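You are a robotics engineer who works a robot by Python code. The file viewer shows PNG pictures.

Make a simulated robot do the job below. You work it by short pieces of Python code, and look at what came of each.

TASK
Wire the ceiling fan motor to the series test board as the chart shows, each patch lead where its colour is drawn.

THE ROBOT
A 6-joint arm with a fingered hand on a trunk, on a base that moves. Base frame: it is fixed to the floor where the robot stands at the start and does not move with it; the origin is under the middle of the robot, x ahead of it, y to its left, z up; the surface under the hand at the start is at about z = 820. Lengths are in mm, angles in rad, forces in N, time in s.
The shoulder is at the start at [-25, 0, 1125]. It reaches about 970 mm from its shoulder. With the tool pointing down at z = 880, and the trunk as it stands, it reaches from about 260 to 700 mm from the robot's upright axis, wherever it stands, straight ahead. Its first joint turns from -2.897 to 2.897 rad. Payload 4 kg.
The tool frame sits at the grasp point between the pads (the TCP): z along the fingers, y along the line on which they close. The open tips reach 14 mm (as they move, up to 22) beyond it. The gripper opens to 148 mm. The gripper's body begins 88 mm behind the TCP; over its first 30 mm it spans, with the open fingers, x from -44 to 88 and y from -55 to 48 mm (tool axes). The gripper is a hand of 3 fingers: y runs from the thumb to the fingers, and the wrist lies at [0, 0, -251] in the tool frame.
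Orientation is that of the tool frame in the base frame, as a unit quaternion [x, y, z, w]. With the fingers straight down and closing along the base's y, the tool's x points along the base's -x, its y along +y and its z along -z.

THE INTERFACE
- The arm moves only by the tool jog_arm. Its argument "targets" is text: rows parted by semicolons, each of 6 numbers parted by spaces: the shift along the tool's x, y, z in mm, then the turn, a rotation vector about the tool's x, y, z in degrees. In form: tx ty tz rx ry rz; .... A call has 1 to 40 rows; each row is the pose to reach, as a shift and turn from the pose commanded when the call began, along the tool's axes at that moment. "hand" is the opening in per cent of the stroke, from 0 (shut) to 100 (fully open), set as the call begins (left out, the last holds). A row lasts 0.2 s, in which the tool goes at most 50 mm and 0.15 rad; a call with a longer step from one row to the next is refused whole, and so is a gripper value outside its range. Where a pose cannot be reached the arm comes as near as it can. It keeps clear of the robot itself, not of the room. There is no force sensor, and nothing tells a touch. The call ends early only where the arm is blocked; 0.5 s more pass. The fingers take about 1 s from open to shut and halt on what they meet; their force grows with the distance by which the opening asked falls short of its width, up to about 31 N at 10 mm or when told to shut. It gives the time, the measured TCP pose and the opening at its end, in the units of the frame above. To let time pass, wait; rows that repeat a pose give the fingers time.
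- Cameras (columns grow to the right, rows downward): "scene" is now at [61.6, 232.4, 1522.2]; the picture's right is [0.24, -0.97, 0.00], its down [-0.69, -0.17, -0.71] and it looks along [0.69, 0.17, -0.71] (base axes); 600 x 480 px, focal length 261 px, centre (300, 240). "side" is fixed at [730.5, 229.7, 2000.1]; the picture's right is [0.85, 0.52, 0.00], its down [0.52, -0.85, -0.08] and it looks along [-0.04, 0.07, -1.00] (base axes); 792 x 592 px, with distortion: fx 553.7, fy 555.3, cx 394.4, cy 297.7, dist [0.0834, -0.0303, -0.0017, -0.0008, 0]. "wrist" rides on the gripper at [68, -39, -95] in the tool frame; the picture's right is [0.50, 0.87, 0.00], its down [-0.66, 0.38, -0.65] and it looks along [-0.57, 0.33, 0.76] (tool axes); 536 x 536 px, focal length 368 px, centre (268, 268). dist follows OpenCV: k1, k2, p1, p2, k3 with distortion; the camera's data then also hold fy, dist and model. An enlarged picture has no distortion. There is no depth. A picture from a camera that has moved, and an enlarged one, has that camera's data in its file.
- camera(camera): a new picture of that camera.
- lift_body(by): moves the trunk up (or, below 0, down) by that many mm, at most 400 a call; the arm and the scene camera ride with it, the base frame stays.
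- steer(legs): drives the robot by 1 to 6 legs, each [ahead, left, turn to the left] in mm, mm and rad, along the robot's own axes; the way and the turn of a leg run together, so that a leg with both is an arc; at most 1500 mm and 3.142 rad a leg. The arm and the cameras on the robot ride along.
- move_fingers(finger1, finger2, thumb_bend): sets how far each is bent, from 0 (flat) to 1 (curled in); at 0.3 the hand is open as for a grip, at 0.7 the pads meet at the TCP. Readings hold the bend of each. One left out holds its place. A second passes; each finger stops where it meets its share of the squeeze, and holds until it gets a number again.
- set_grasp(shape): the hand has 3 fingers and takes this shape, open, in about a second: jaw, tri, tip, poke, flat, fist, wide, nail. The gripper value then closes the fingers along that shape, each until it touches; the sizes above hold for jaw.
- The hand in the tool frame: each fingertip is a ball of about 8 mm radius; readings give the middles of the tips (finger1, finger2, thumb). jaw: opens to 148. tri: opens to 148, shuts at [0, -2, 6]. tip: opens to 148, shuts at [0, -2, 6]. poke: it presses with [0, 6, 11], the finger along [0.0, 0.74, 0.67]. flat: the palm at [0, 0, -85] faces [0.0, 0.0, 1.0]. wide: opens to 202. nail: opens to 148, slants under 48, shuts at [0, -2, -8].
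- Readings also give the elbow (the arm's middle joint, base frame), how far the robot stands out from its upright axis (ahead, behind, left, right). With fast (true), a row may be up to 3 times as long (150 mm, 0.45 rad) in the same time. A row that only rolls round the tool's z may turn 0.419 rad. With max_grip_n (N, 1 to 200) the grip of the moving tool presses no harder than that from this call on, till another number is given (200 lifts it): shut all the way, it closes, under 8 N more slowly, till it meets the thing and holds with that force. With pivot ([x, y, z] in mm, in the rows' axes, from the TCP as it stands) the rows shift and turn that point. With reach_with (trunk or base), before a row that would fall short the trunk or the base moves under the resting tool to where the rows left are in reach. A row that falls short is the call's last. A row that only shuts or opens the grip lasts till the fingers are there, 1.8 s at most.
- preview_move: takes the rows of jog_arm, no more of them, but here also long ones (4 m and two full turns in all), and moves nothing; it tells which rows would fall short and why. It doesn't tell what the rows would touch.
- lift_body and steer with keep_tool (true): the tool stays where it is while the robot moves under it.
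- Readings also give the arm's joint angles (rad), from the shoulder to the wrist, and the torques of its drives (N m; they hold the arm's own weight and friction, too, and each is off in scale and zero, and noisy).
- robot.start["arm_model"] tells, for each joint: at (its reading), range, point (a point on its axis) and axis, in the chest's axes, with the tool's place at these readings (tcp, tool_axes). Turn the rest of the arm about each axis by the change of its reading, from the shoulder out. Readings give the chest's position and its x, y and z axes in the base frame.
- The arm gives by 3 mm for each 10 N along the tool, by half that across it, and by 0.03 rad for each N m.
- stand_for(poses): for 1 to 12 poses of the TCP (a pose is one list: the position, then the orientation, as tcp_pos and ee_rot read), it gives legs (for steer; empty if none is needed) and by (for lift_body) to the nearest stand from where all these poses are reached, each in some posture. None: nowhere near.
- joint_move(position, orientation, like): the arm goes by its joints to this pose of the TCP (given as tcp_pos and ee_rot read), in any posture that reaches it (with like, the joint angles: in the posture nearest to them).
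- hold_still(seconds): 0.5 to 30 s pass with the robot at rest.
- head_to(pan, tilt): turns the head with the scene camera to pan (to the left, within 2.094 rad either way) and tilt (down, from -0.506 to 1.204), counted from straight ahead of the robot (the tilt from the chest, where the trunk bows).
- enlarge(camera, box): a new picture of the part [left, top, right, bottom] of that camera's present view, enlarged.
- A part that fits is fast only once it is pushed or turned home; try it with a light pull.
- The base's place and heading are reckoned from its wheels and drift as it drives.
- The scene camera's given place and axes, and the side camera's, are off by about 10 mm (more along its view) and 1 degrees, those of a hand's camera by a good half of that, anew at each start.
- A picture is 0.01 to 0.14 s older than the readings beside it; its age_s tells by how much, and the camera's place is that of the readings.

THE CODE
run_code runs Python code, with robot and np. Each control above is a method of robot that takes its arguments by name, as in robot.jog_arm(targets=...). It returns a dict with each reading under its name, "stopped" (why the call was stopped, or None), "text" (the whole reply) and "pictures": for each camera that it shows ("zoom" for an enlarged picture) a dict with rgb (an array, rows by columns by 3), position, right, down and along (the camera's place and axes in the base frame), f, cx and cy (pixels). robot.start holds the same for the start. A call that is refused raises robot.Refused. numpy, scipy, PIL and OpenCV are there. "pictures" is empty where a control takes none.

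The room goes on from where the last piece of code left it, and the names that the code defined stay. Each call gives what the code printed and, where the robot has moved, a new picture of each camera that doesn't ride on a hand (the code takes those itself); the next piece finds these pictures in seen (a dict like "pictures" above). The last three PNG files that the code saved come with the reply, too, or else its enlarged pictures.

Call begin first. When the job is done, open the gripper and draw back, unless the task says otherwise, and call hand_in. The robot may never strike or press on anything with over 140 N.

Request:
begin()

```text
The code runs in /workdir/runs/start0.
clock: 0.0
tcp_pos: [407.6, -17.7, 1084.3]
ee_rot: [0.001, 1.0, -0.001, 0.0]
grip_width: 147.8
shape: jaw
bend: [0.3, 0.3, 0.3]
fingertips: [[70.4, 40.7, 5.5], [-71.0, 41.4, 5.9], [0.2, -82.0, 5.7]]
joint angles: [0.044, 0.084, 0.0, 1.904, 0.007, 1.021, -1.618]
joint torques: [0.15, -13.38, -0.04, -7.1, -0.13, -0.07, -0.14]
elbow: [92.0, -0.7, 1485.7]
trunk travel left (down, up): [-275.0, 42.0]
robot x, y, heading: [1.4, -0.7, -0.001]
stands out: [490.0, 278.0, 347.0, 260.0]
chest position: [-53.9, 0.2, 1128.3]
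chest axes: [[0.9912, 0.0, -0.1325], [0.0, 1.0, 0.0], [0.1325, 0.0, 0.9912]]
head pan, tilt: [0.244, 0.784]
at 0 s; pictures: scene, side
```

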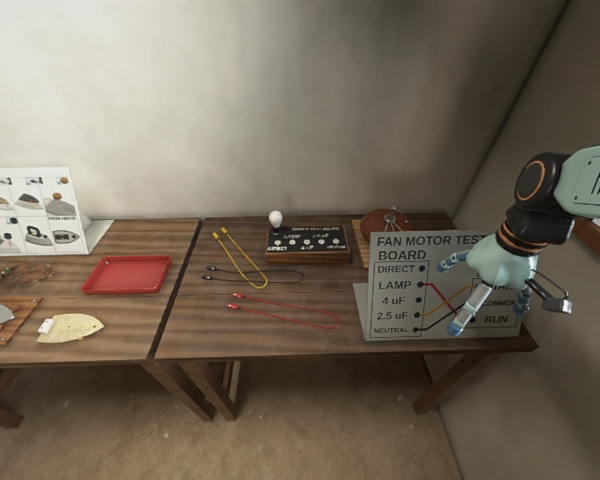

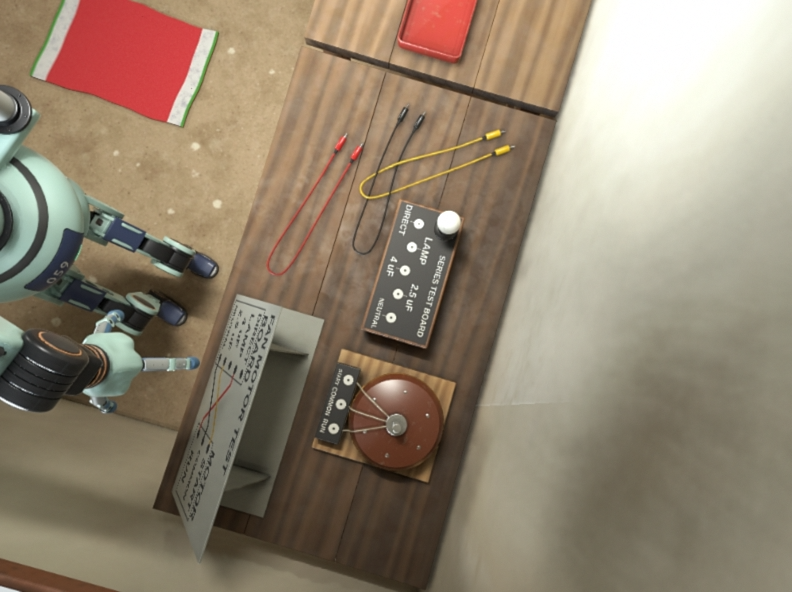

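```python
print(robot.start.keys())
for k,v in robot.start.items():
    if k not in('pictures','text'): print(k,v)
for c,p in robot.start['pictures'].items():
    print(c,{k:v for k,v in p.items() if k!='rgb'})
r=robot.enlarge(camera='scene',box=[350,210,550,370])
r=robot.enlarge(camera='side',box=[290,180,490,490])
r=robot.enlarge(camera='side',box=[250,80,550,300])
```

```text
dict_keys(['stopped', 'text', 'clock', 'tcp_pos', 'ee_rot', 'grip_width', 'shape', 'bend', 'fingertips', 'joint angles', 'joint torques', 'elbow', 'trunk travel left (down, up)', 'robot x, y, heading', 'stands out', 'chest position', 'chest axes', 'head pan, tilt', 'pictures', 'arm_model'])
stopped None
clock 0.0
tcp_pos [407.6, -17.7, 1084.3]
ee_rot [0.001, 1.0, -0.001, 0.0]
grip_width 147.8
shape jaw
bend [0.3, 0.3, 0.3]
fingertips [[70.4, 40.7, 5.5], [-71.0, 41.4, 5.9], [0.2, -82.0, 5.7]]
joint angles [0.044, 0.084, 0.0, 1.904, 0.007, 1.021, -1.618]
joint torques [0.15, -13.38, -0.04, -7.1, -0.13, -0.07, -0.14]
elbow [92.0, -0.7, 1485.7]
trunk travel left (down, up) [-275.0, 42.0]
robot x, y, heading [1.4, -0.7, -0.001]
stands out [490.0, 278.0, 347.0, 260.0]
chest position [-53.9, 0.2, 1128.3]
chest axes [[0.9912, 0.0, -0.1325], [0.0, 1.0, 0.0], [0.1325, 0.0, 0.9912]]
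head pan, tilt [0.244, 0.784]
arm_model {'at': [0.04433, 0.08343, 0.0, 1.90398, 0.00681, 1.02119, -1.61827], 'range': [[-2.86234, 2.86234], [-1.46608, 2.05949], [0.0, 0.0], [0.03491, 2.56563], [-2.86234, 2.86234], [-2.00713, 2.00713], [-3.00197, 3.00197]], 'point': [[30.0, 0.0, -167.5], [30.0, 0.0, 0.0], [39.4, -0.4, 111.9], [99.0, -3.1, 369.9], [215.4, -8.2, 359.9], [430.1, -17.8, 264.8], [439.4, -17.8, 195.4]], 'axis': [[0.0, 0.0, -1.0], [0.0444, 0.999, 0.0], [0.0, 0.0, 0.0], [0.0444, 0.999, 0.0], [0.9135, -0.0406, -0.4048], [0.0471, 0.9989, 0.0063], [0.1326, 0.0, -0.9912]], 'slides': [False, False, False, False, False, False, False], 'tcp': [463.4, -17.8, 16.3], 'tool_axes': [[-0.9912, 0.0, -0.1326], [0.0, 1.0, 0.0], [0.1326, 0.0, -0.9912]]}
scene {'position': array([  61.6,  232.4, 1522.2]), 'right': array([ 0.2425, -0.9702,  0.    ]), 'down': array([-0.685 , -0.1712, -0.7081]), 'along': array([ 0.687 ,  0.1717, -0.7061]), 'f': 261.0, 'cx': 300.0, 'cy': 240.0, 'age_s': 0.048}
wrist {'position': array([ 341.3,  -57. , 1178.1]), 'right': array([-4.993e-01,  8.664e-01, -2.000e-04]), 'down': array([0.6559, 0.3781, 0.6534]), 'along': array([ 0.5661,  0.3261, -0.7571]), 'f': 368.4, 'cx': 268.0, 'cy': 268.0, 'age_s': 0.032}
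side {'position': array([ 730.5,  229.7, 2000.1]), 'right': array([0.8522, 0.5232, 0.    ]), 'down': array([ 0.5215, -0.8495, -0.0792]), 'along': array([-0.0414,  0.0675, -0.9969]), 'f': 553.7, 'cx': 394.4, 'cy': 297.7, 'fy': 555.3, 'dist': array([ 0.0834, -0.0303, -0.0017, -0.0008,  0.    ]), 'model': 'radial', 'age_s': 0.102}
at 0 s; pictures: 002_zoom.png, 003_zoom.png, 004_zoom.png
```

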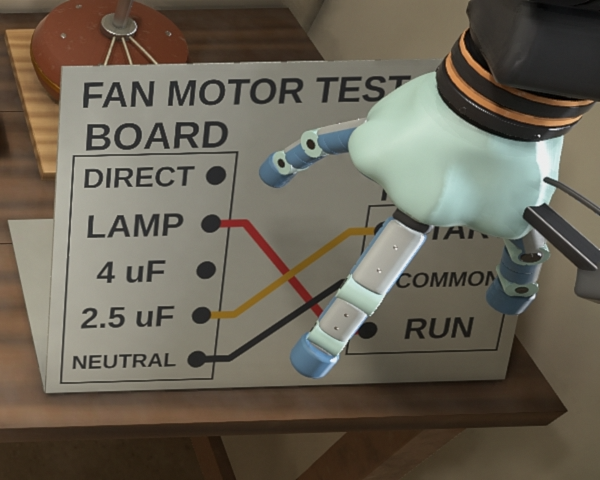

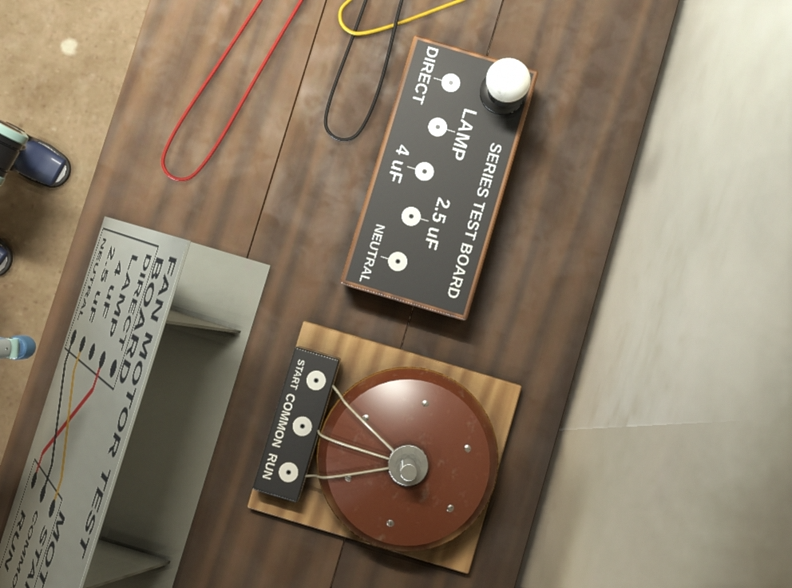

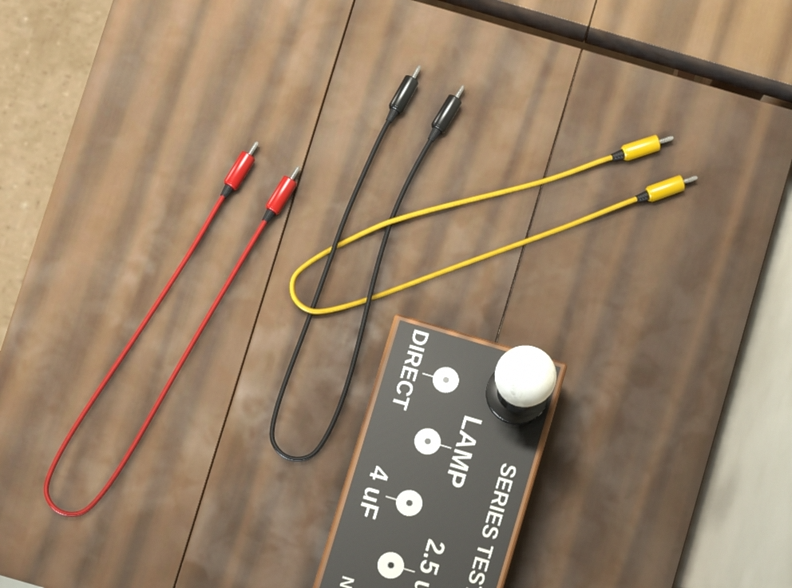

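```python
import cv2, time
from PIL import Image, ImageDraw
from scipy.spatial.transform import Rotation as Rot, Slerp
np.set_printoptions(precision=1,suppress=True,linewidth=160)
def ray(p,u,v):
    fy=p.get('fy',p['f'])
    x=(u-p['cx'])/p['f']; y=(v-p['cy'])/fy
    if p.get('dist') is not None:
        K=np.array([[p['f'],0,p['cx']],[0,fy,p['cy']],[0,0,1.]])
        x,y=cv2.undistortPoints(np.array([[[u,v]]],float),K,np.array(p['dist']))[0,0]
    d=x*np.array(p['right'])+y*np.array(p['down'])+np.array(p['along'])
    return np.array(p['position'],float),d/np.linalg.norm(d)
def onz(p,u,v,z):
    o,d=ray(p,u,v); return o+d*(z-o[2])/d[2]
def proj(p,X):
    X=np.array(X,float)-p['position']
    x,y,z=X@p['right'],X@p['down'],X@p['along']
    x/=z;y/=z
    if p.get('dist') is not None:
        k1,k2,p1,p2,k3=p['dist']; r2=x*x+y*y; s=1+k1*r2+k2*r2*r2+k3*r2**3
        x,y=x*s+2*p1*x*y+p2*(r2+2*x*x), y*s+p1*(r2+2*y*y)+2*p2*x*y
    return np.array([p['cx']+p['f']*x,p['cy']+p.get('fy',p['f'])*y])
def tri(rays):
    A=np.zeros((3,3));b=np.zeros(3)
    for o,d in rays:
        M=np.eye(3)-np.outer(d,d);A+=M;b+=M@o
    X=np.linalg.solve(A,b)
    return X,[round(float(np.linalg.norm(np.cross(X-o,d))),1) for o,d in rays]
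S0=robot.start['pictures']['side']; C0=robot.start['pictures']['scene']
for n,(u,v,z) in dict(edge1=(305,42,820),edge2=(154,508,820),back1=(557,117,820),back2=(430,585,820),direct=(419,223,870),lamp=(412,247,870),uf4=(405,270,870),uf25=(398,294,870),neutral=(391,317,870),start=(348,380,860),common=(341,404,860),run=(334,428,860),bulb=(448,222,940),motor=(396,425,900),r1=(341,143,826),r2=(357,153,826),k1=(403,115,826),k2=(419,122,826),y1=(493,134,826),y2=(503,150,826),ch1=(236,294,820),ch2=(324,318,820),ch3=(263,516,820),chtop1=(280,307,1000),chtop2=(200,560,1000)).items():
    print(n,onz(S0,u,v,z))
for n,(a,b) in dict(bulb=((448,222),(275.5,217)),direct=((419,223),(278,242.5)),neutral=((391,317),(336,241)),chtop=((280,307),(371,232)),r1=((341,143),(233,307)),y1=((493,134),(215,235)),edge=((305,42),(155,358)),edge2=((154,508),(539,347)),motor=((396,425),(390,218))).items():
    print(n,tri([ray(S0,*a),ray(C0,*b)]))
Image.fromarray(robot.start['pictures']['wrist']['rgb']).save('w.png')
```

```text
edge1 [225.1 681.7 820. ]
edge2 [ 489.5 -310.1  820. ]
back1 [777.  826.1 820. ]
back2 [1046.7 -147.4  820. ]
direct [646.2 464.3 870. ]
lamp [659.8 414.2 870. ]
uf4 [672.4 366.1 870. ]
uf25 [685.9 316.5 870. ]
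neutral [698.3 269.  870. ]
start [690.4 114.5 860. ]
common [703.8  66.4 860. ]
run [717.   18.9 860. ]
bulb [698.3 480.7 940. ]
motor [817.5  94.1 900. ]
r1 [409.1 533.3 826. ]
r2 [449.8 533.  826. ]
k1 [491.  655.6 826. ]
k2 [528.5 660.7 826. ]
y1 [678.4 721.1 826. ]
y2 [714.8 702.4 826. ]
ch1 [390.8 140.2 820. ]
ch2 [576.4 194.4 820. ]
ch3 [ 686.5 -211.4  820. ]
chtop1 [ 522.1  175.2 1000. ]
chtop2 [ 640.9 -258.5 1000. ]
bulb (array([698.8, 476.8, 956.2]), [0.1, 0.1])
direct (array([647.9, 458.2, 889. ]), [2.1, 2.1])
neutral (array([699. , 266.8, 892.9]), [1.4, 1.4])
chtop (array([ 542.2,  179.4, 1097.2]), [1.0, 1.0])
r1 (array([411.1, 529.1, 830.6]), [3.0, 3.0])
y1 (array([678.5, 718.8, 834.3]), [1.1, 1.1])
edge (array([227.1, 675.9, 816.5]), [7.1, 7.1])
edge2 (array([ 492.4, -304. ,  839.2]), [2.6, 2.6])
motor (array([814.7,  97.9, 934.5]), [0.4, 0.4])
at 0 s; pictures: w.png
```

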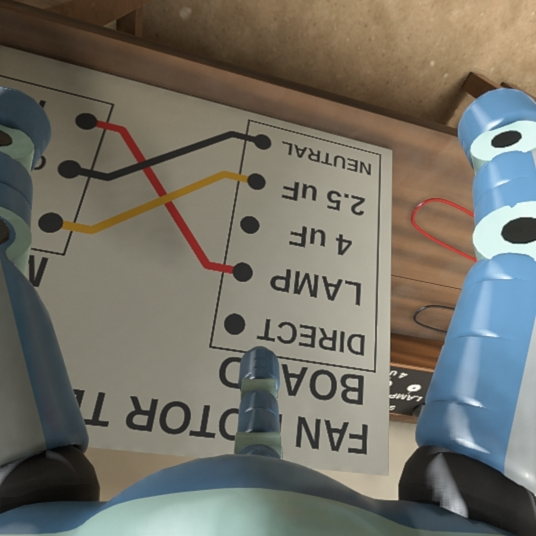

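```python
st=dict(robot.start)
def upd(r):
    for k,v in r.items():
        if k not in('pictures',): st[k]=v
    if r.get('stopped'): print('STOPPED:',r['stopped'])
    return r
def pose():
    return np.array(st['tcp_pos'],float),Rot.from_quat(st['ee_rot'])
def rows_for(way,step=40,astep=0.12,start=None):
    p0,R0=start or pose(); rows=[]; pa,Ra=p0,R0
    for pb,Rb in way:
        pb=np.array(pb,float); Rb=Ra if Rb is None else Rb
        n=max(1,int(np.ceil(max(np.linalg.norm(pb-pa)/step,(Ra.inv()*Rb).magnitude()/astep))))
        dv=(Ra.inv()*Rb).as_rotvec()
        for i in range(1,n+1):
            p=pa+(pb-pa)*i/n; R=Ra*Rot.from_rotvec(dv*i/n)
            rows.append(np.r_[R0.inv().apply(p-p0),np.degrees((R0.inv()*R).as_rotvec())])
        pa,Ra=pb,Rb
    return rows
def fmt(rows): return '; '.join(' '.join('%.2f'%x for x in r) for r in rows)
def go(way,step=40,astep=0.12,**kw):
    rows=rows_for(way,step,astep)
    assert len(rows)<=40,len(rows)
    r=upd(robot.jog_arm(targets=fmt(rows),**kw)); 
    p,R=pose(); e=p-np.array(way[-1][0])
    print('at',p,'err',e,'ang',round((R.inv()*way[-1][1]).magnitude(),3) if way[-1][1] is not None else '', 'w',st['grip_width'],'q',st['joint angles'])
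    return r
def prev(way):
    r=robot.preview_move(targets=fmt(rows_for(way,1000,1.0))); print(r['text']); return r
def cam(c='wrist',save=None):
    r=robot.camera(camera=c); p=r['pictures'][c]
    if save: Image.fromarray(p['rgb']).save(save)
    return p
def zoom(c,box,save=None):
    r=robot.enlarge(camera=c,box=[int(round(b)) for b in box]); p=r['pictures']['zoom']
    if save: Image.fromarray(p['rgb']).save(save)
    return p
p,R=pose()
r=go([(p+[0,0,60],R),([400,200,1150],R)])
print(r['text']); print(r['pictures'].keys())
z=zoom('scene',[350,210,550,370],'a.png')
w=cam('wrist','b.png')
```

```text
at [ 398.6  199.8 1149.3] err [-1.4 -0.2 -0.7] ang 0.002 w 147.8 q [-0.482, 0.131, 0.0, 1.656, -0.068, 1.237, -1.07]
clock: 2.2
tcp_pos: [398.6, 199.8, 1149.3]
ee_rot: [0.001, 1.0, -0.002, 0.0]
grip_width: 147.8
shape: jaw
bend: [0.3, 0.3, 0.3]
fingertips: [[70.4, 40.7, 5.5], [-71.0, 41.4, 5.9], [0.2, -82.0, 5.7]]
joint angles: [-0.482, 0.131, 0.0, 1.656, -0.068, 1.237, -1.07]
joint torques: [-0.78, -13.87, 0.05, -7.48, -0.01, -0.16, -0.04]
elbow: [99.6, 40.2, 1476.4]
joints allow a turn about the tool's z of: [4.014, -1.92]
trunk travel left (down, up): [-275.0, 42.0]
robot x, y, heading: [1.4, -0.7, -0.001]
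stands out: [481.0, 278.0, 346.0, 260.0]
chest position: [-54.0, -0.1, 1128.3]
chest axes: [[0.9912, 0.0, -0.1325], [0.0, 1.0, 0.0003], [0.1325, -0.0003, 0.9912]]
head pan, tilt: [0.244, 0.784]
dict_keys([])
at 2 s; pictures: scene, side, a.png, b.png
```

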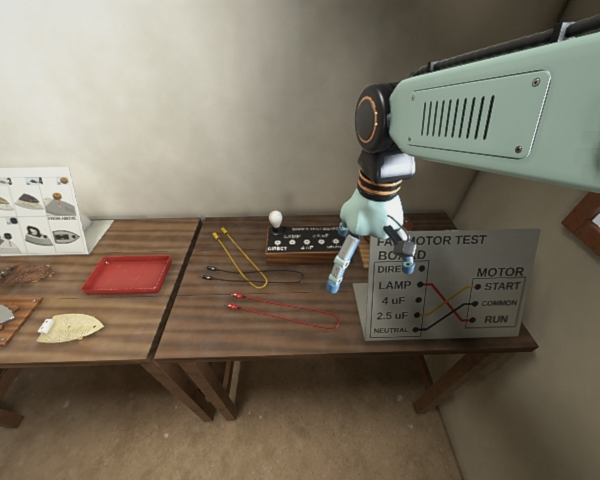

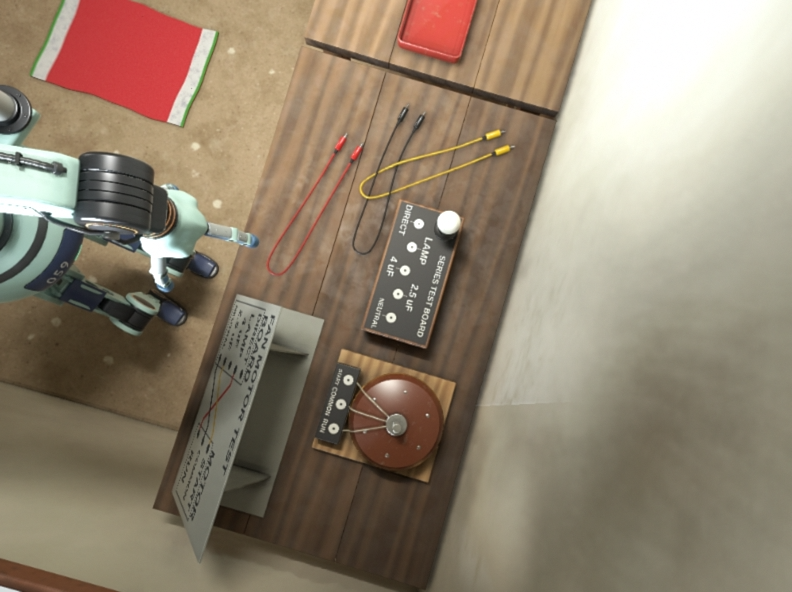

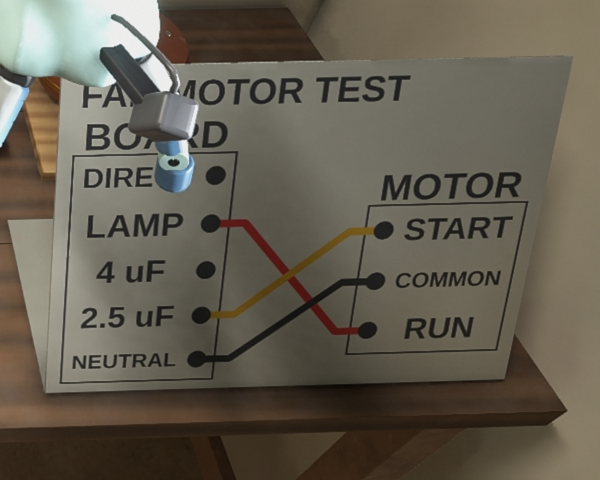

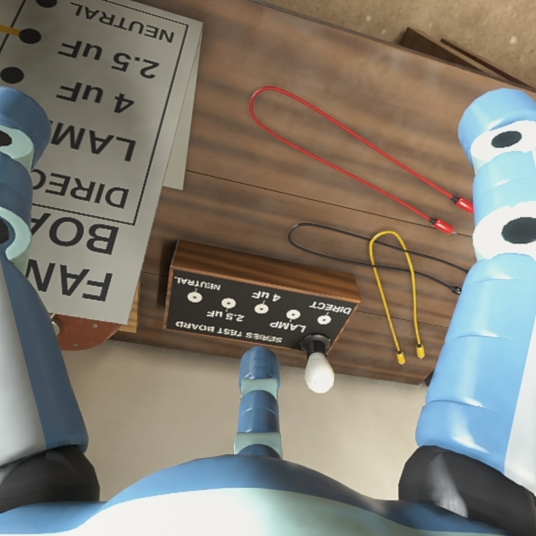

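```python
def hand(pc,**kw):
    r=upd(robot.jog_arm(targets='0 0 0 0 0 0',hand=pc,**kw)); print(st['shape'],pc,'w',st['grip_width'],st['bend'],st['fingertips']); return r
def tile(ims,name,cols=3,size=None):
    ims=[Image.fromarray(i['rgb']) if isinstance(i,dict) else (Image.fromarray(i) if isinstance(i,np.ndarray) else i) for i in ims]
    if size: ims=[i.resize((size,int(i.size[1]*size/i.size[0])),Image.LANCZOS) for i in ims]
    w=max(i.size[0] for i in ims);h=max(i.size[1] for i in ims)
    rows=(len(ims)+cols-1)//cols
    T=Image.new('RGB',(w*cols,h*rows))
    for k,i in enumerate(ims): T.paste(i,((k%cols)*w,(k//cols)*h))
    T.save(name)
A=[];B=[]
for sh in ['jaw','tip','nail']:
    upd(robot.set_grasp(shape=sh))
    for pc in [50,30,20,8,0]:
        hand(pc)
        if pc in(20,8):
            A.append(cam('wrist')); B.append(zoom('scene',[320,190,430,290]))
tile(A,'a.png',cols=2); tile(B,'b.png',cols=2)
```

```text
jaw 50 w 73.7 [0.5, 0.5, 0.5] [[38.0, 21.6, 6.4], [-39.7, 22.6, 5.7], [-0.5, -44.8, 6.2]]
jaw 30 w 43.1 [0.59, 0.59, 0.58] [[24.1, 14.0, 4.8], [-23.7, 13.5, 5.6], [0.2, -28.7, 6.4]]
jaw 20 w 26.8 [0.63, 0.63, 0.63] [[18.0, 10.6, 6.0], [-18.6, 9.6, 5.8], [-0.3, -21.2, 6.4]]
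jaw 8 w 12.7 [0.71, 0.72, 0.67] [[6.9, 3.5, 2.1], [-5.9, 3.1, 3.2], [-0.1, -7.9, 3.6]]
jaw 0 w 0.1 [0.7, 0.7, 0.7] [[6.5, 3.8, 5.4], [-5.9, 3.8, 5.8], [0.3, -6.2, 5.7]]
tip 50 w 72.2 [0.51, 0.51, 0.5] [[38.0, 21.7, 5.5], [-37.6, 21.6, 5.9], [-0.3, -44.6, 5.9]]
tip 30 w 42.7 [0.58, 0.59, 0.59] [[25.7, 14.8, 6.2], [-25.2, 14.3, 5.8], [-0.2, -29.5, 5.8]]
tip 20 w 29.3 [0.63, 0.63, 0.62] [[18.6, 11.2, 5.4], [-19.4, 10.1, 4.8], [0.2, -21.3, 6.1]]
tip 8 w 13.2 [0.68, 0.68, 0.66] [[10.8, 6.1, 4.8], [-10.4, 6.4, 4.6], [-0.5, -11.9, 5.6]]
tip 0 w 0.0 [0.7, 0.7, 0.7] [[6.4, 3.3, 6.6], [-5.6, 4.1, 7.0], [0.3, -6.0, 6.6]]
nail 50 w 72.9 [0.5, 0.51, 0.5] [[37.7, 21.9, 6.6], [-38.2, 22.1, 4.5], [-0.1, -44.4, 6.2]]
nail 30 w 42.7 [0.62, 0.62, 0.51] [[26.0, 14.9, -8.2], [-26.4, 14.3, -7.9], [-0.4, -29.8, -7.4]]
nail 20 w 29.6 [0.68, 0.67, 0.55] [[18.9, 11.0, -7.6], [-19.2, 11.0, -8.8], [0.4, -23.1, -8.1]]
nail 8 w 9.9 [0.74, 0.74, 0.61] [[8.9, 5.1, -9.7], [-9.0, 4.8, -10.3], [0.3, -12.2, -9.0]]
nail 0 w 0.1 [0.75, 0.75, 0.64] [[5.8, 3.1, -8.1], [-5.4, 3.5, -7.5], [-0.2, -7.1, -8.1]]
at 26 s; pictures: scene, side, a.png, b.png
```

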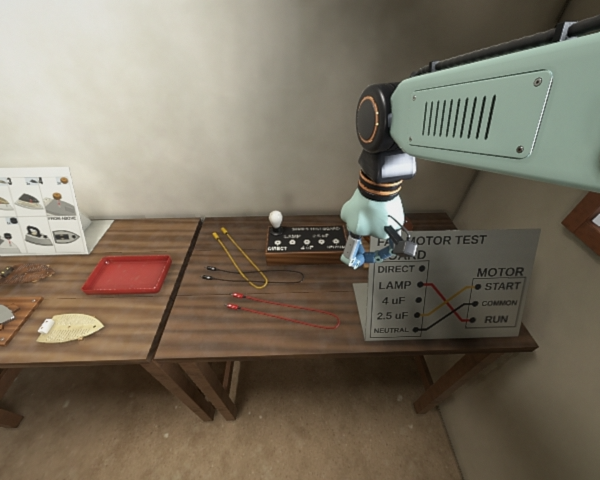

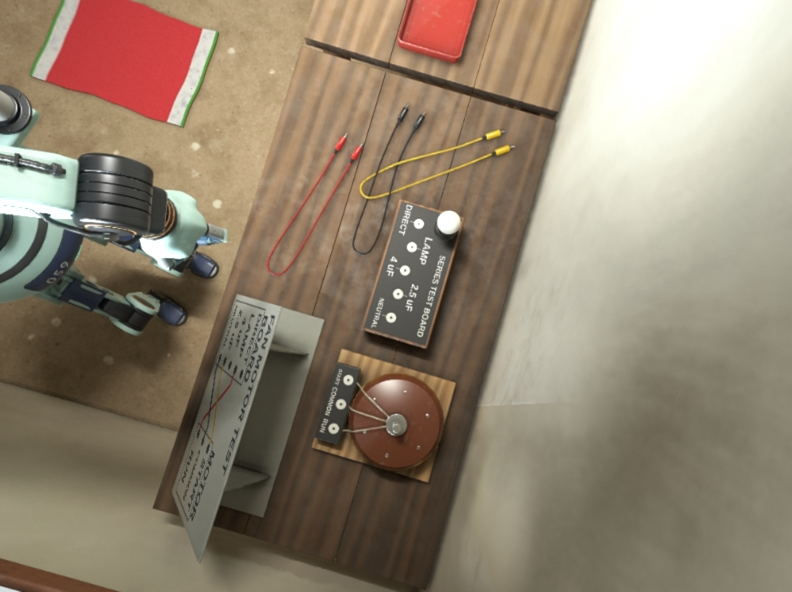

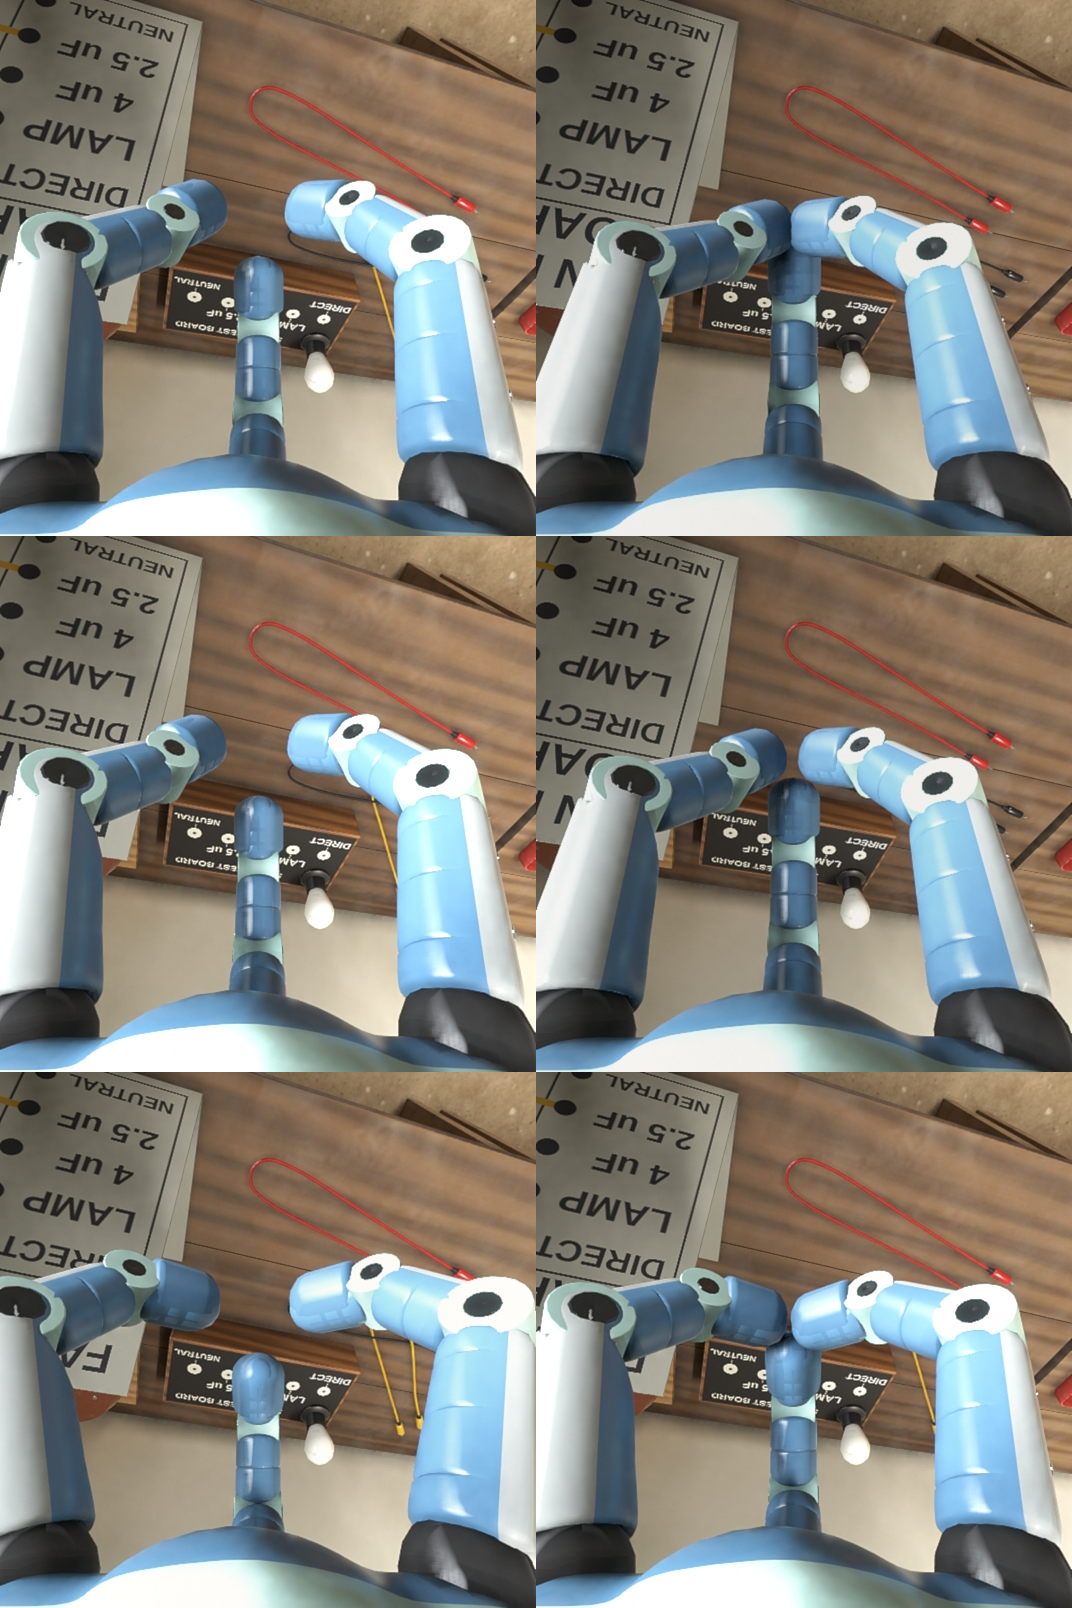

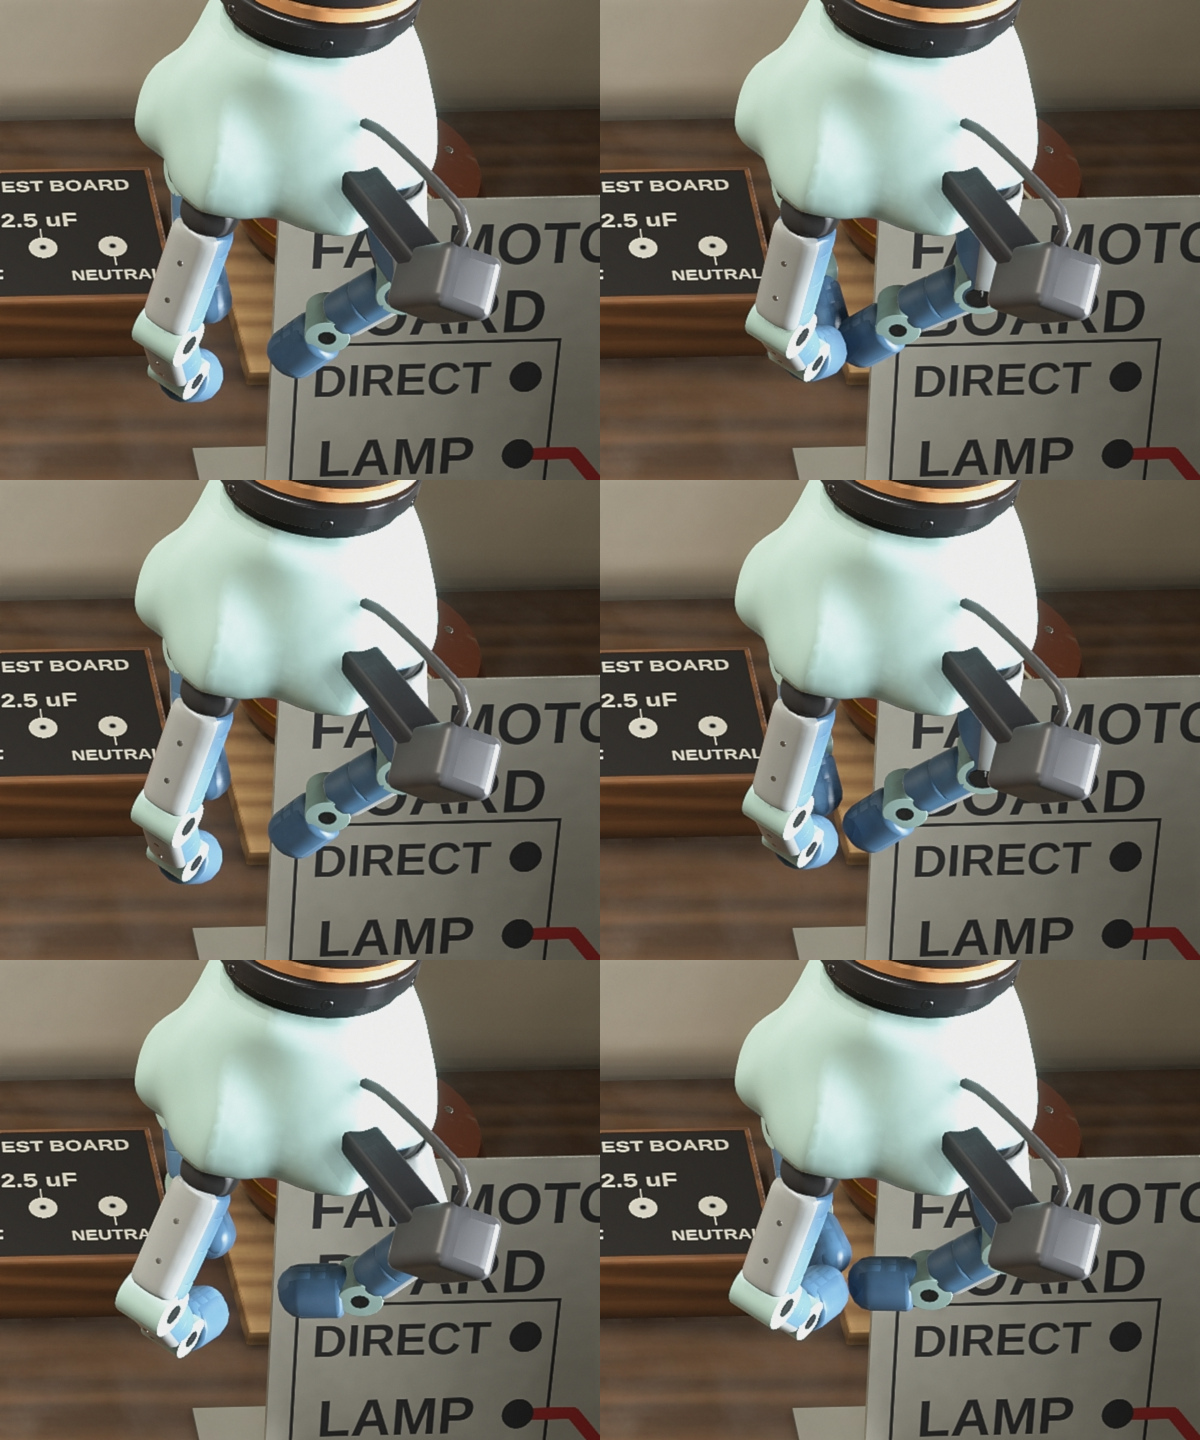

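```python
def totool(p):
    P,R=pose(); q=dict(p)
    q['position']=R.inv().apply(p['position']-P)
    for k in('right','down','along'): q[k]=R.inv().apply(p[k])
    return q
w=totool(A[3]); np.set_printoptions(precision=3); print({k:v for k,v in w.items() if k!='rgb'}); np.set_printoptions(precision=1)
e=np.array([0.866,0.5,0]); n=np.array([0.5,-0.866,0])
for name,(u,v) in dict(knuckle=(410,246),dist=(326,208),kn20=(433,240),d20=(353,195)).items():
    o,d=ray(w,u,v); t=(9-o@n)/(d@n); X=o+t*d; print(name,X@e,X[2])
upd(robot.set_grasp(shape='tip'))
upd(robot.head_to(pan=-0.7,tilt=1.2))
s=cam('scene','a.png')
z=zoom('side',[0,130,300,420],'b.png')
upd(robot.head_to(pan=0.0,tilt=0.85))
```

```text
{'position': array([ 65.423, -38.719, -94.123]), 'right': array([ 0.502,  0.865, -0.001]), 'down': array([-0.654,  0.378, -0.655]), 'along': array([-0.566,  0.33 ,  0.755]), 'f': 368.4, 'cx': 268.0, 'cy': 268.0, 'age_s': 0.043}
knuckle 39.77325012582419 -31.13037775112545
dist 23.78410873192283 -2.833843001167068
kn20 44.35466454835489 -32.04832348142745
d20 32.05322872116997 -2.6636001923167214
at 30 s; pictures: scene, side, a.png, b.png
```

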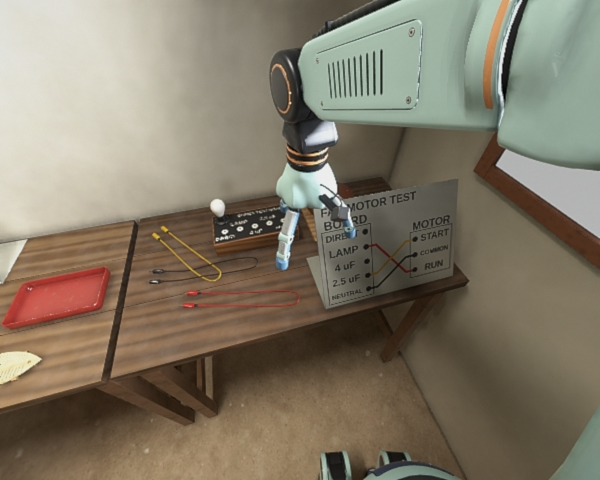

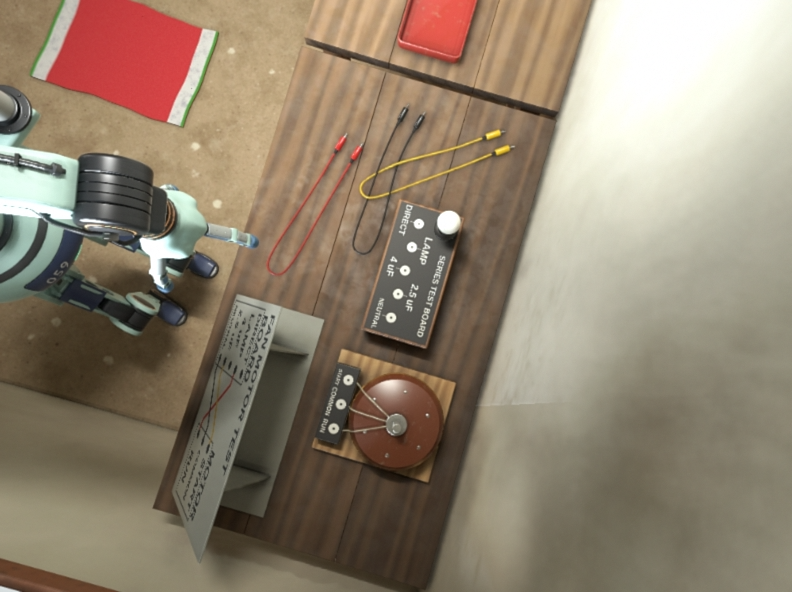

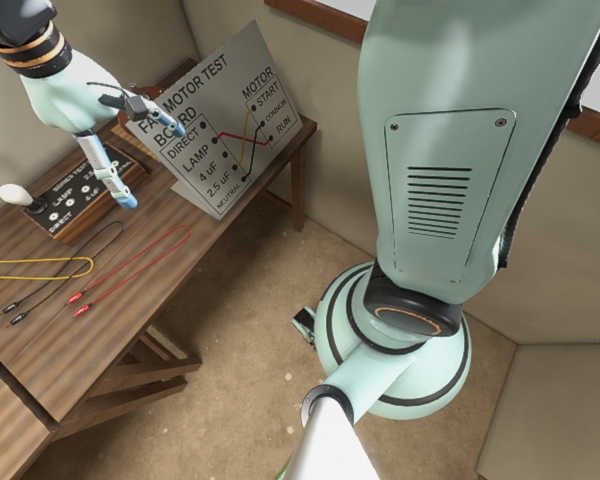

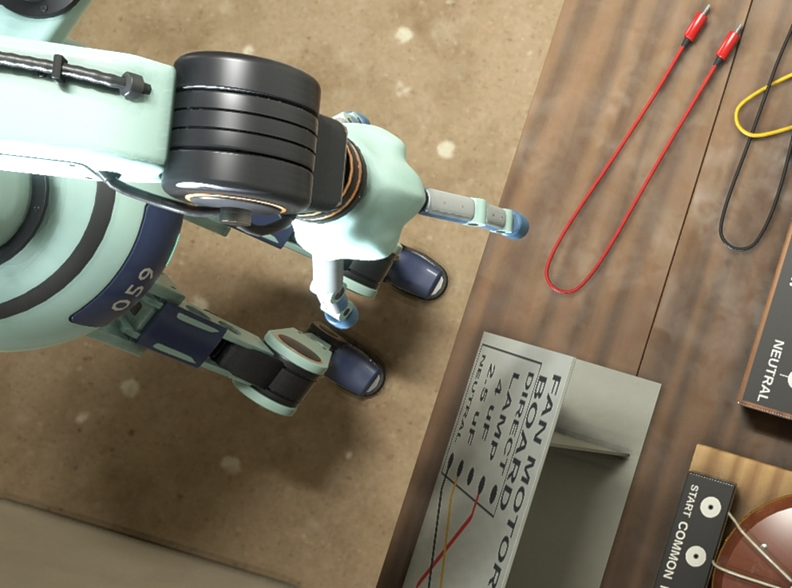

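```python
hand(45)
r=upd(robot.steer(legs=[[0,0,0.26],[60,190,0],[80,0,0]])); print(r['text'])
```

```text
tip 45 w 66.5 [0.53, 0.53, 0.51] [[34.2, 19.7, 5.4], [-35.0, 19.6, 6.6], [0.3, -41.9, 6.4]]
clock: 35.9
tcp_pos: [424.8, 513.5, 1149.6]
ee_rot: [-0.128, 0.992, 0.0, 0.001]
grip_width: 67.0
shape: tip
bend: [0.52, 0.52, 0.52]
fingertips: [[36.3, 20.4, 6.2], [-36.2, 20.4, 6.2], [0.3, -41.9, 6.4]]
joint angles: [-0.48, 0.131, 0.0, 1.658, -0.065, 1.236, -1.073]
joint torques: [-0.36, -14.19, -0.57, -7.46, 0.09, -0.05, -0.13]
elbow: [175.4, 282.7, 1477.1]
trunk travel left (down, up): [-275.0, 42.0]
robot x, y, heading: [88.7, 221.3, 0.261]
stands out: [469.0, 278.0, 334.0, 260.0]
chest position: [35.4, 205.8, 1128.8]
chest axes: [[0.9589, 0.2507, -0.1331], [-0.253, 0.9675, 0.0], [0.1288, 0.0337, 0.9911]]
head pan, tilt: [0.002, 0.85]
at 36 s; pictures: scene, side
```

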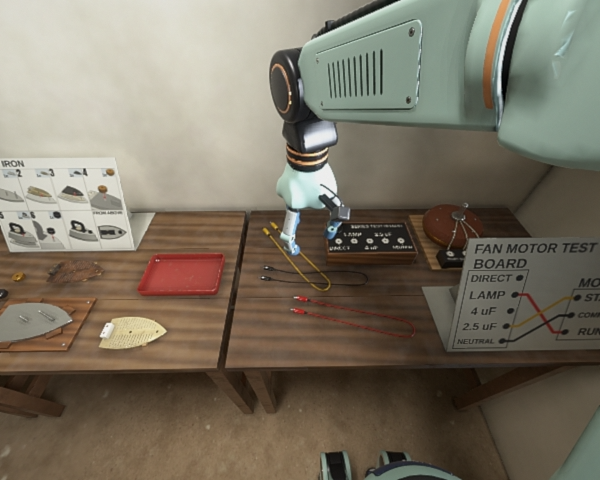

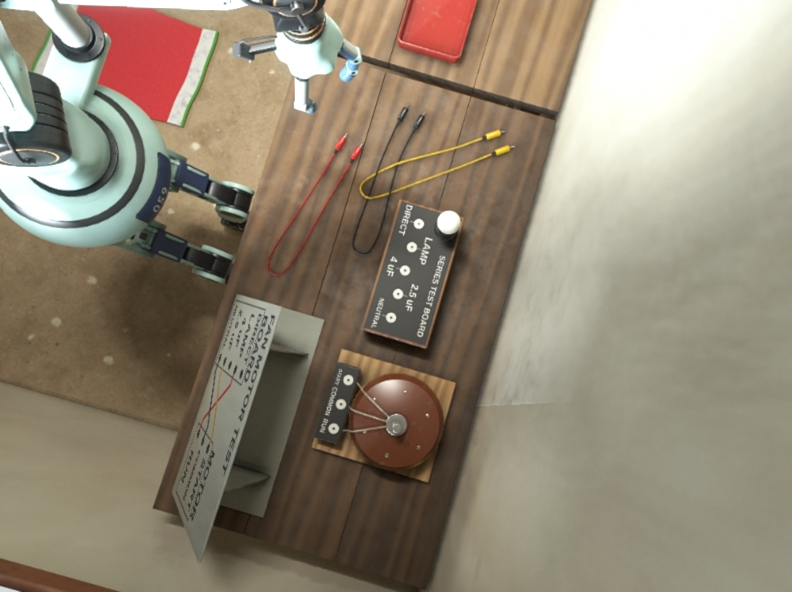

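```python
r=upd(robot.steer(legs=[[70,0,0]])); print(st['robot x, y, heading'],st['tcp_pos'],st['chest position'])
TH=0.26
U=np.array([np.cos(TH),np.sin(TH),0]);V=np.array([-np.sin(TH),np.cos(TH),0]);Z=np.array([0,0,1.])
def T(u,v,z): return u*U+v*V+z*Z
def uv(X): X=np.array(X); return np.array([X@U,X@V,X[2]])
AM=robot.start['arm_model']
def fk(q,full=False):
    R=Rot.identity(); t=np.zeros(3); pts=[]
    for i in range(7):
        a=np.array(AM['axis'][i]);pt=np.array(AM['point'][i]); pts.append(R.apply(pt)+t)
        if np.linalg.norm(a)<.5: continue
        Ri=Rot.from_rotvec(a/np.linalg.norm(a)*(q[i]-AM['at'][i])); ti=pt-Ri.apply(pt)
        t=R.apply(ti)+t; R=R*Ri
    C=Rot.from_matrix(np.array(st['chest axes']).T); c=np.array(st['chest position'])
    p=C.apply(R.apply(AM['tcp'])+t)+c; Rt=C*R*Rot.from_matrix(np.array(AM['tool_axes']).T)
    if full: return p,Rt,[C.apply(x)+c for x in pts]
    return p,Rt
from scipy.optimize import least_squares
IDX=[0,1,3,4,5,6]
LO=np.array([AM['range'][i][0] for i in IDX]);HI=np.array([AM['range'][i][1] for i in IDX])
def ik(p,R,q0=None):
    q0=np.array(st['joint angles'] if q0 is None else q0,float)
    def full(x): q=np.zeros(7);q[IDX]=x;return q
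    def f(x):
        pp,RR=fk(full(x)); return np.r_[(pp-p)/300,(R.inv()*RR).as_rotvec()]
    s=least_squares(f,np.clip(q0[IDX],LO+1e-3,HI-1e-3),bounds=(LO,HI))
    return full(s.x),np.linalg.norm(s.fun)
pp,RR=fk(st['joint angles']); print(pp-pose()[0],(RR.inv()*pose()[1]).magnitude())
def RZ(zdir,ydir):
    z=np.array(zdir,float);z/=np.linalg.norm(z);y=np.array(ydir,float);y=y-z*(y@z);y/=np.linalg.norm(y)
    return Rot.from_matrix(np.c_[np.cross(y,z),y,z])
CAMP=np.array([65.4,-38.7,-94.1]); CAMA=np.array([-0.566,0.33,0.755])
def Rdown(az):  # tool down, camera looking toward azimuth az (deg, table frame)
    return Rot.from_rotvec(Z*(TH+np.radians(az-30)))*Rot.from_quat([0,1,0,0])
def lookpose(X,R,dist): return np.array(X)-R.apply(CAMP+CAMA*dist)
hand(100)
SV={}
R=Rdown(30); 
go([(lookpose(T(650,440,826),R,330),R)])
SV['a']=cam('wrist','a.png')
R=Rdown(0); 
go([(lookpose(T(700,420,826),R,330),R)])
SV['b']=cam('wrist','b.png')
```

```text
[154.1, 238.1, 0.257] [489.7, 531.3, 1148.9] [102.2, 224.0, 1128.7]
[0.3 0.4 0.1] 0.002427217198486874
tip 100 w 147.3 [0.3, 0.3, 0.3] [[71.1, 40.4, 6.3], [-71.1, 41.2, 5.3], [0.3, -82.3, 5.7]]
at [413.7 491.3 982.3] err [-2.1 -2.   1.2] ang 0.004 w 147.4 q [-0.513, 0.152, 0.0, 2.19, -0.103, 0.684, -0.983]
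at [434.4 550.6 979.4] err [ 1.4  0.9 -1.6] ang 0.006 w 147.4 q [-0.578, 0.278, 0.0, 2.0, -0.101, 0.757, -0.401]
at 41 s; pictures: scene, side, a.png, b.png
```

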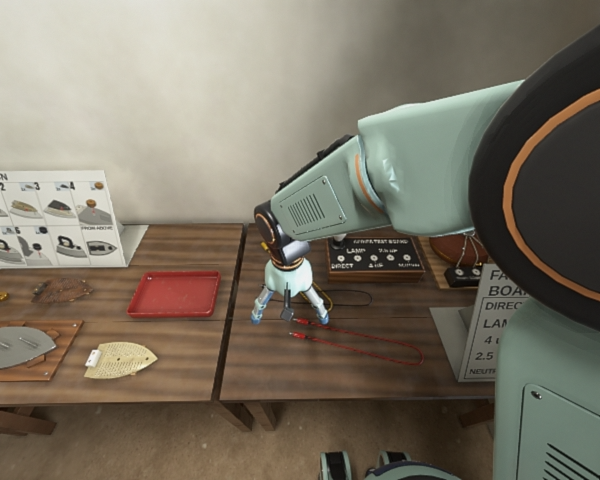

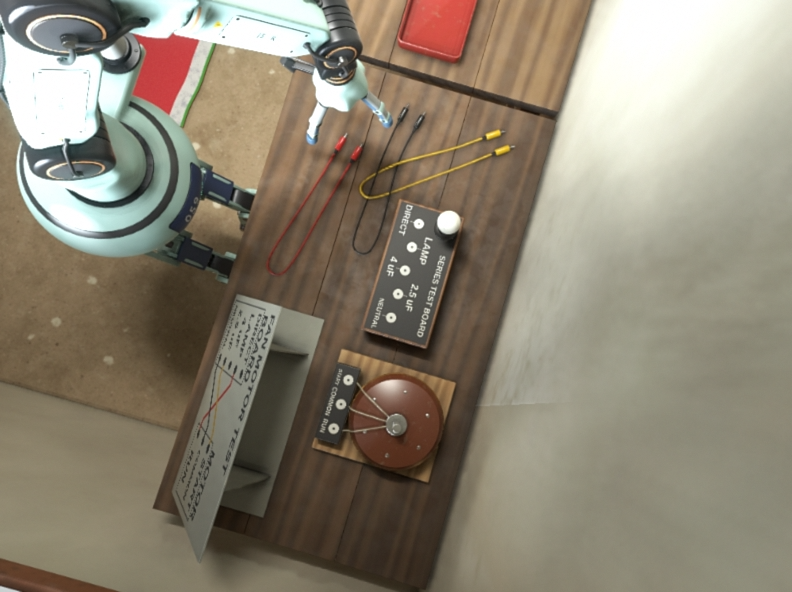

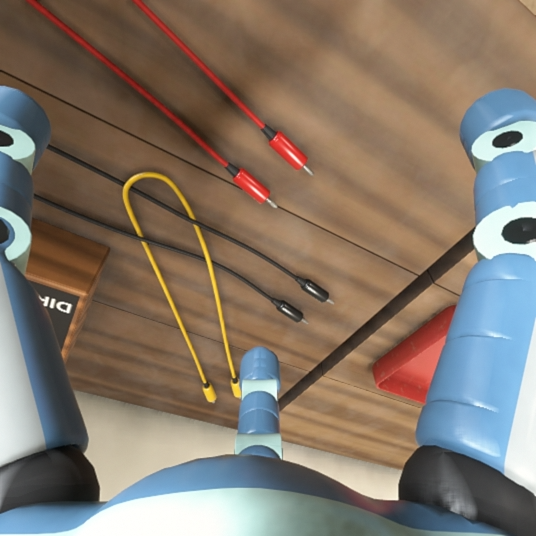

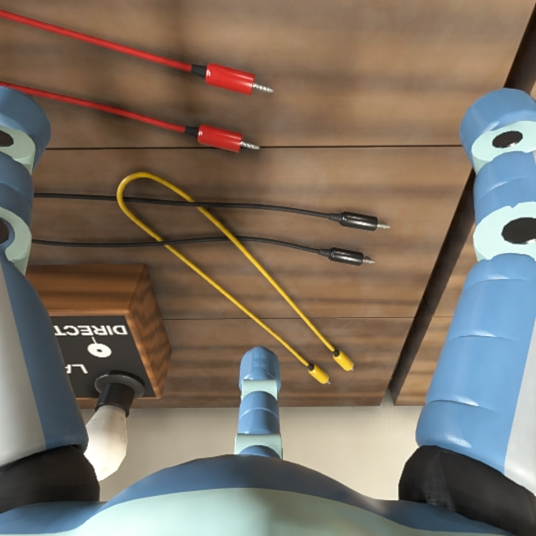

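```python
z1=zoom('wrist',[105,150,265,310],'a.png')
z2=zoom('wrist',[175,50,285,160],'b.png')
z3=zoom('wrist',[305,190,395,280],'c.png')
```

```text
at 41 s; pictures: a.png, b.png, c.png
```

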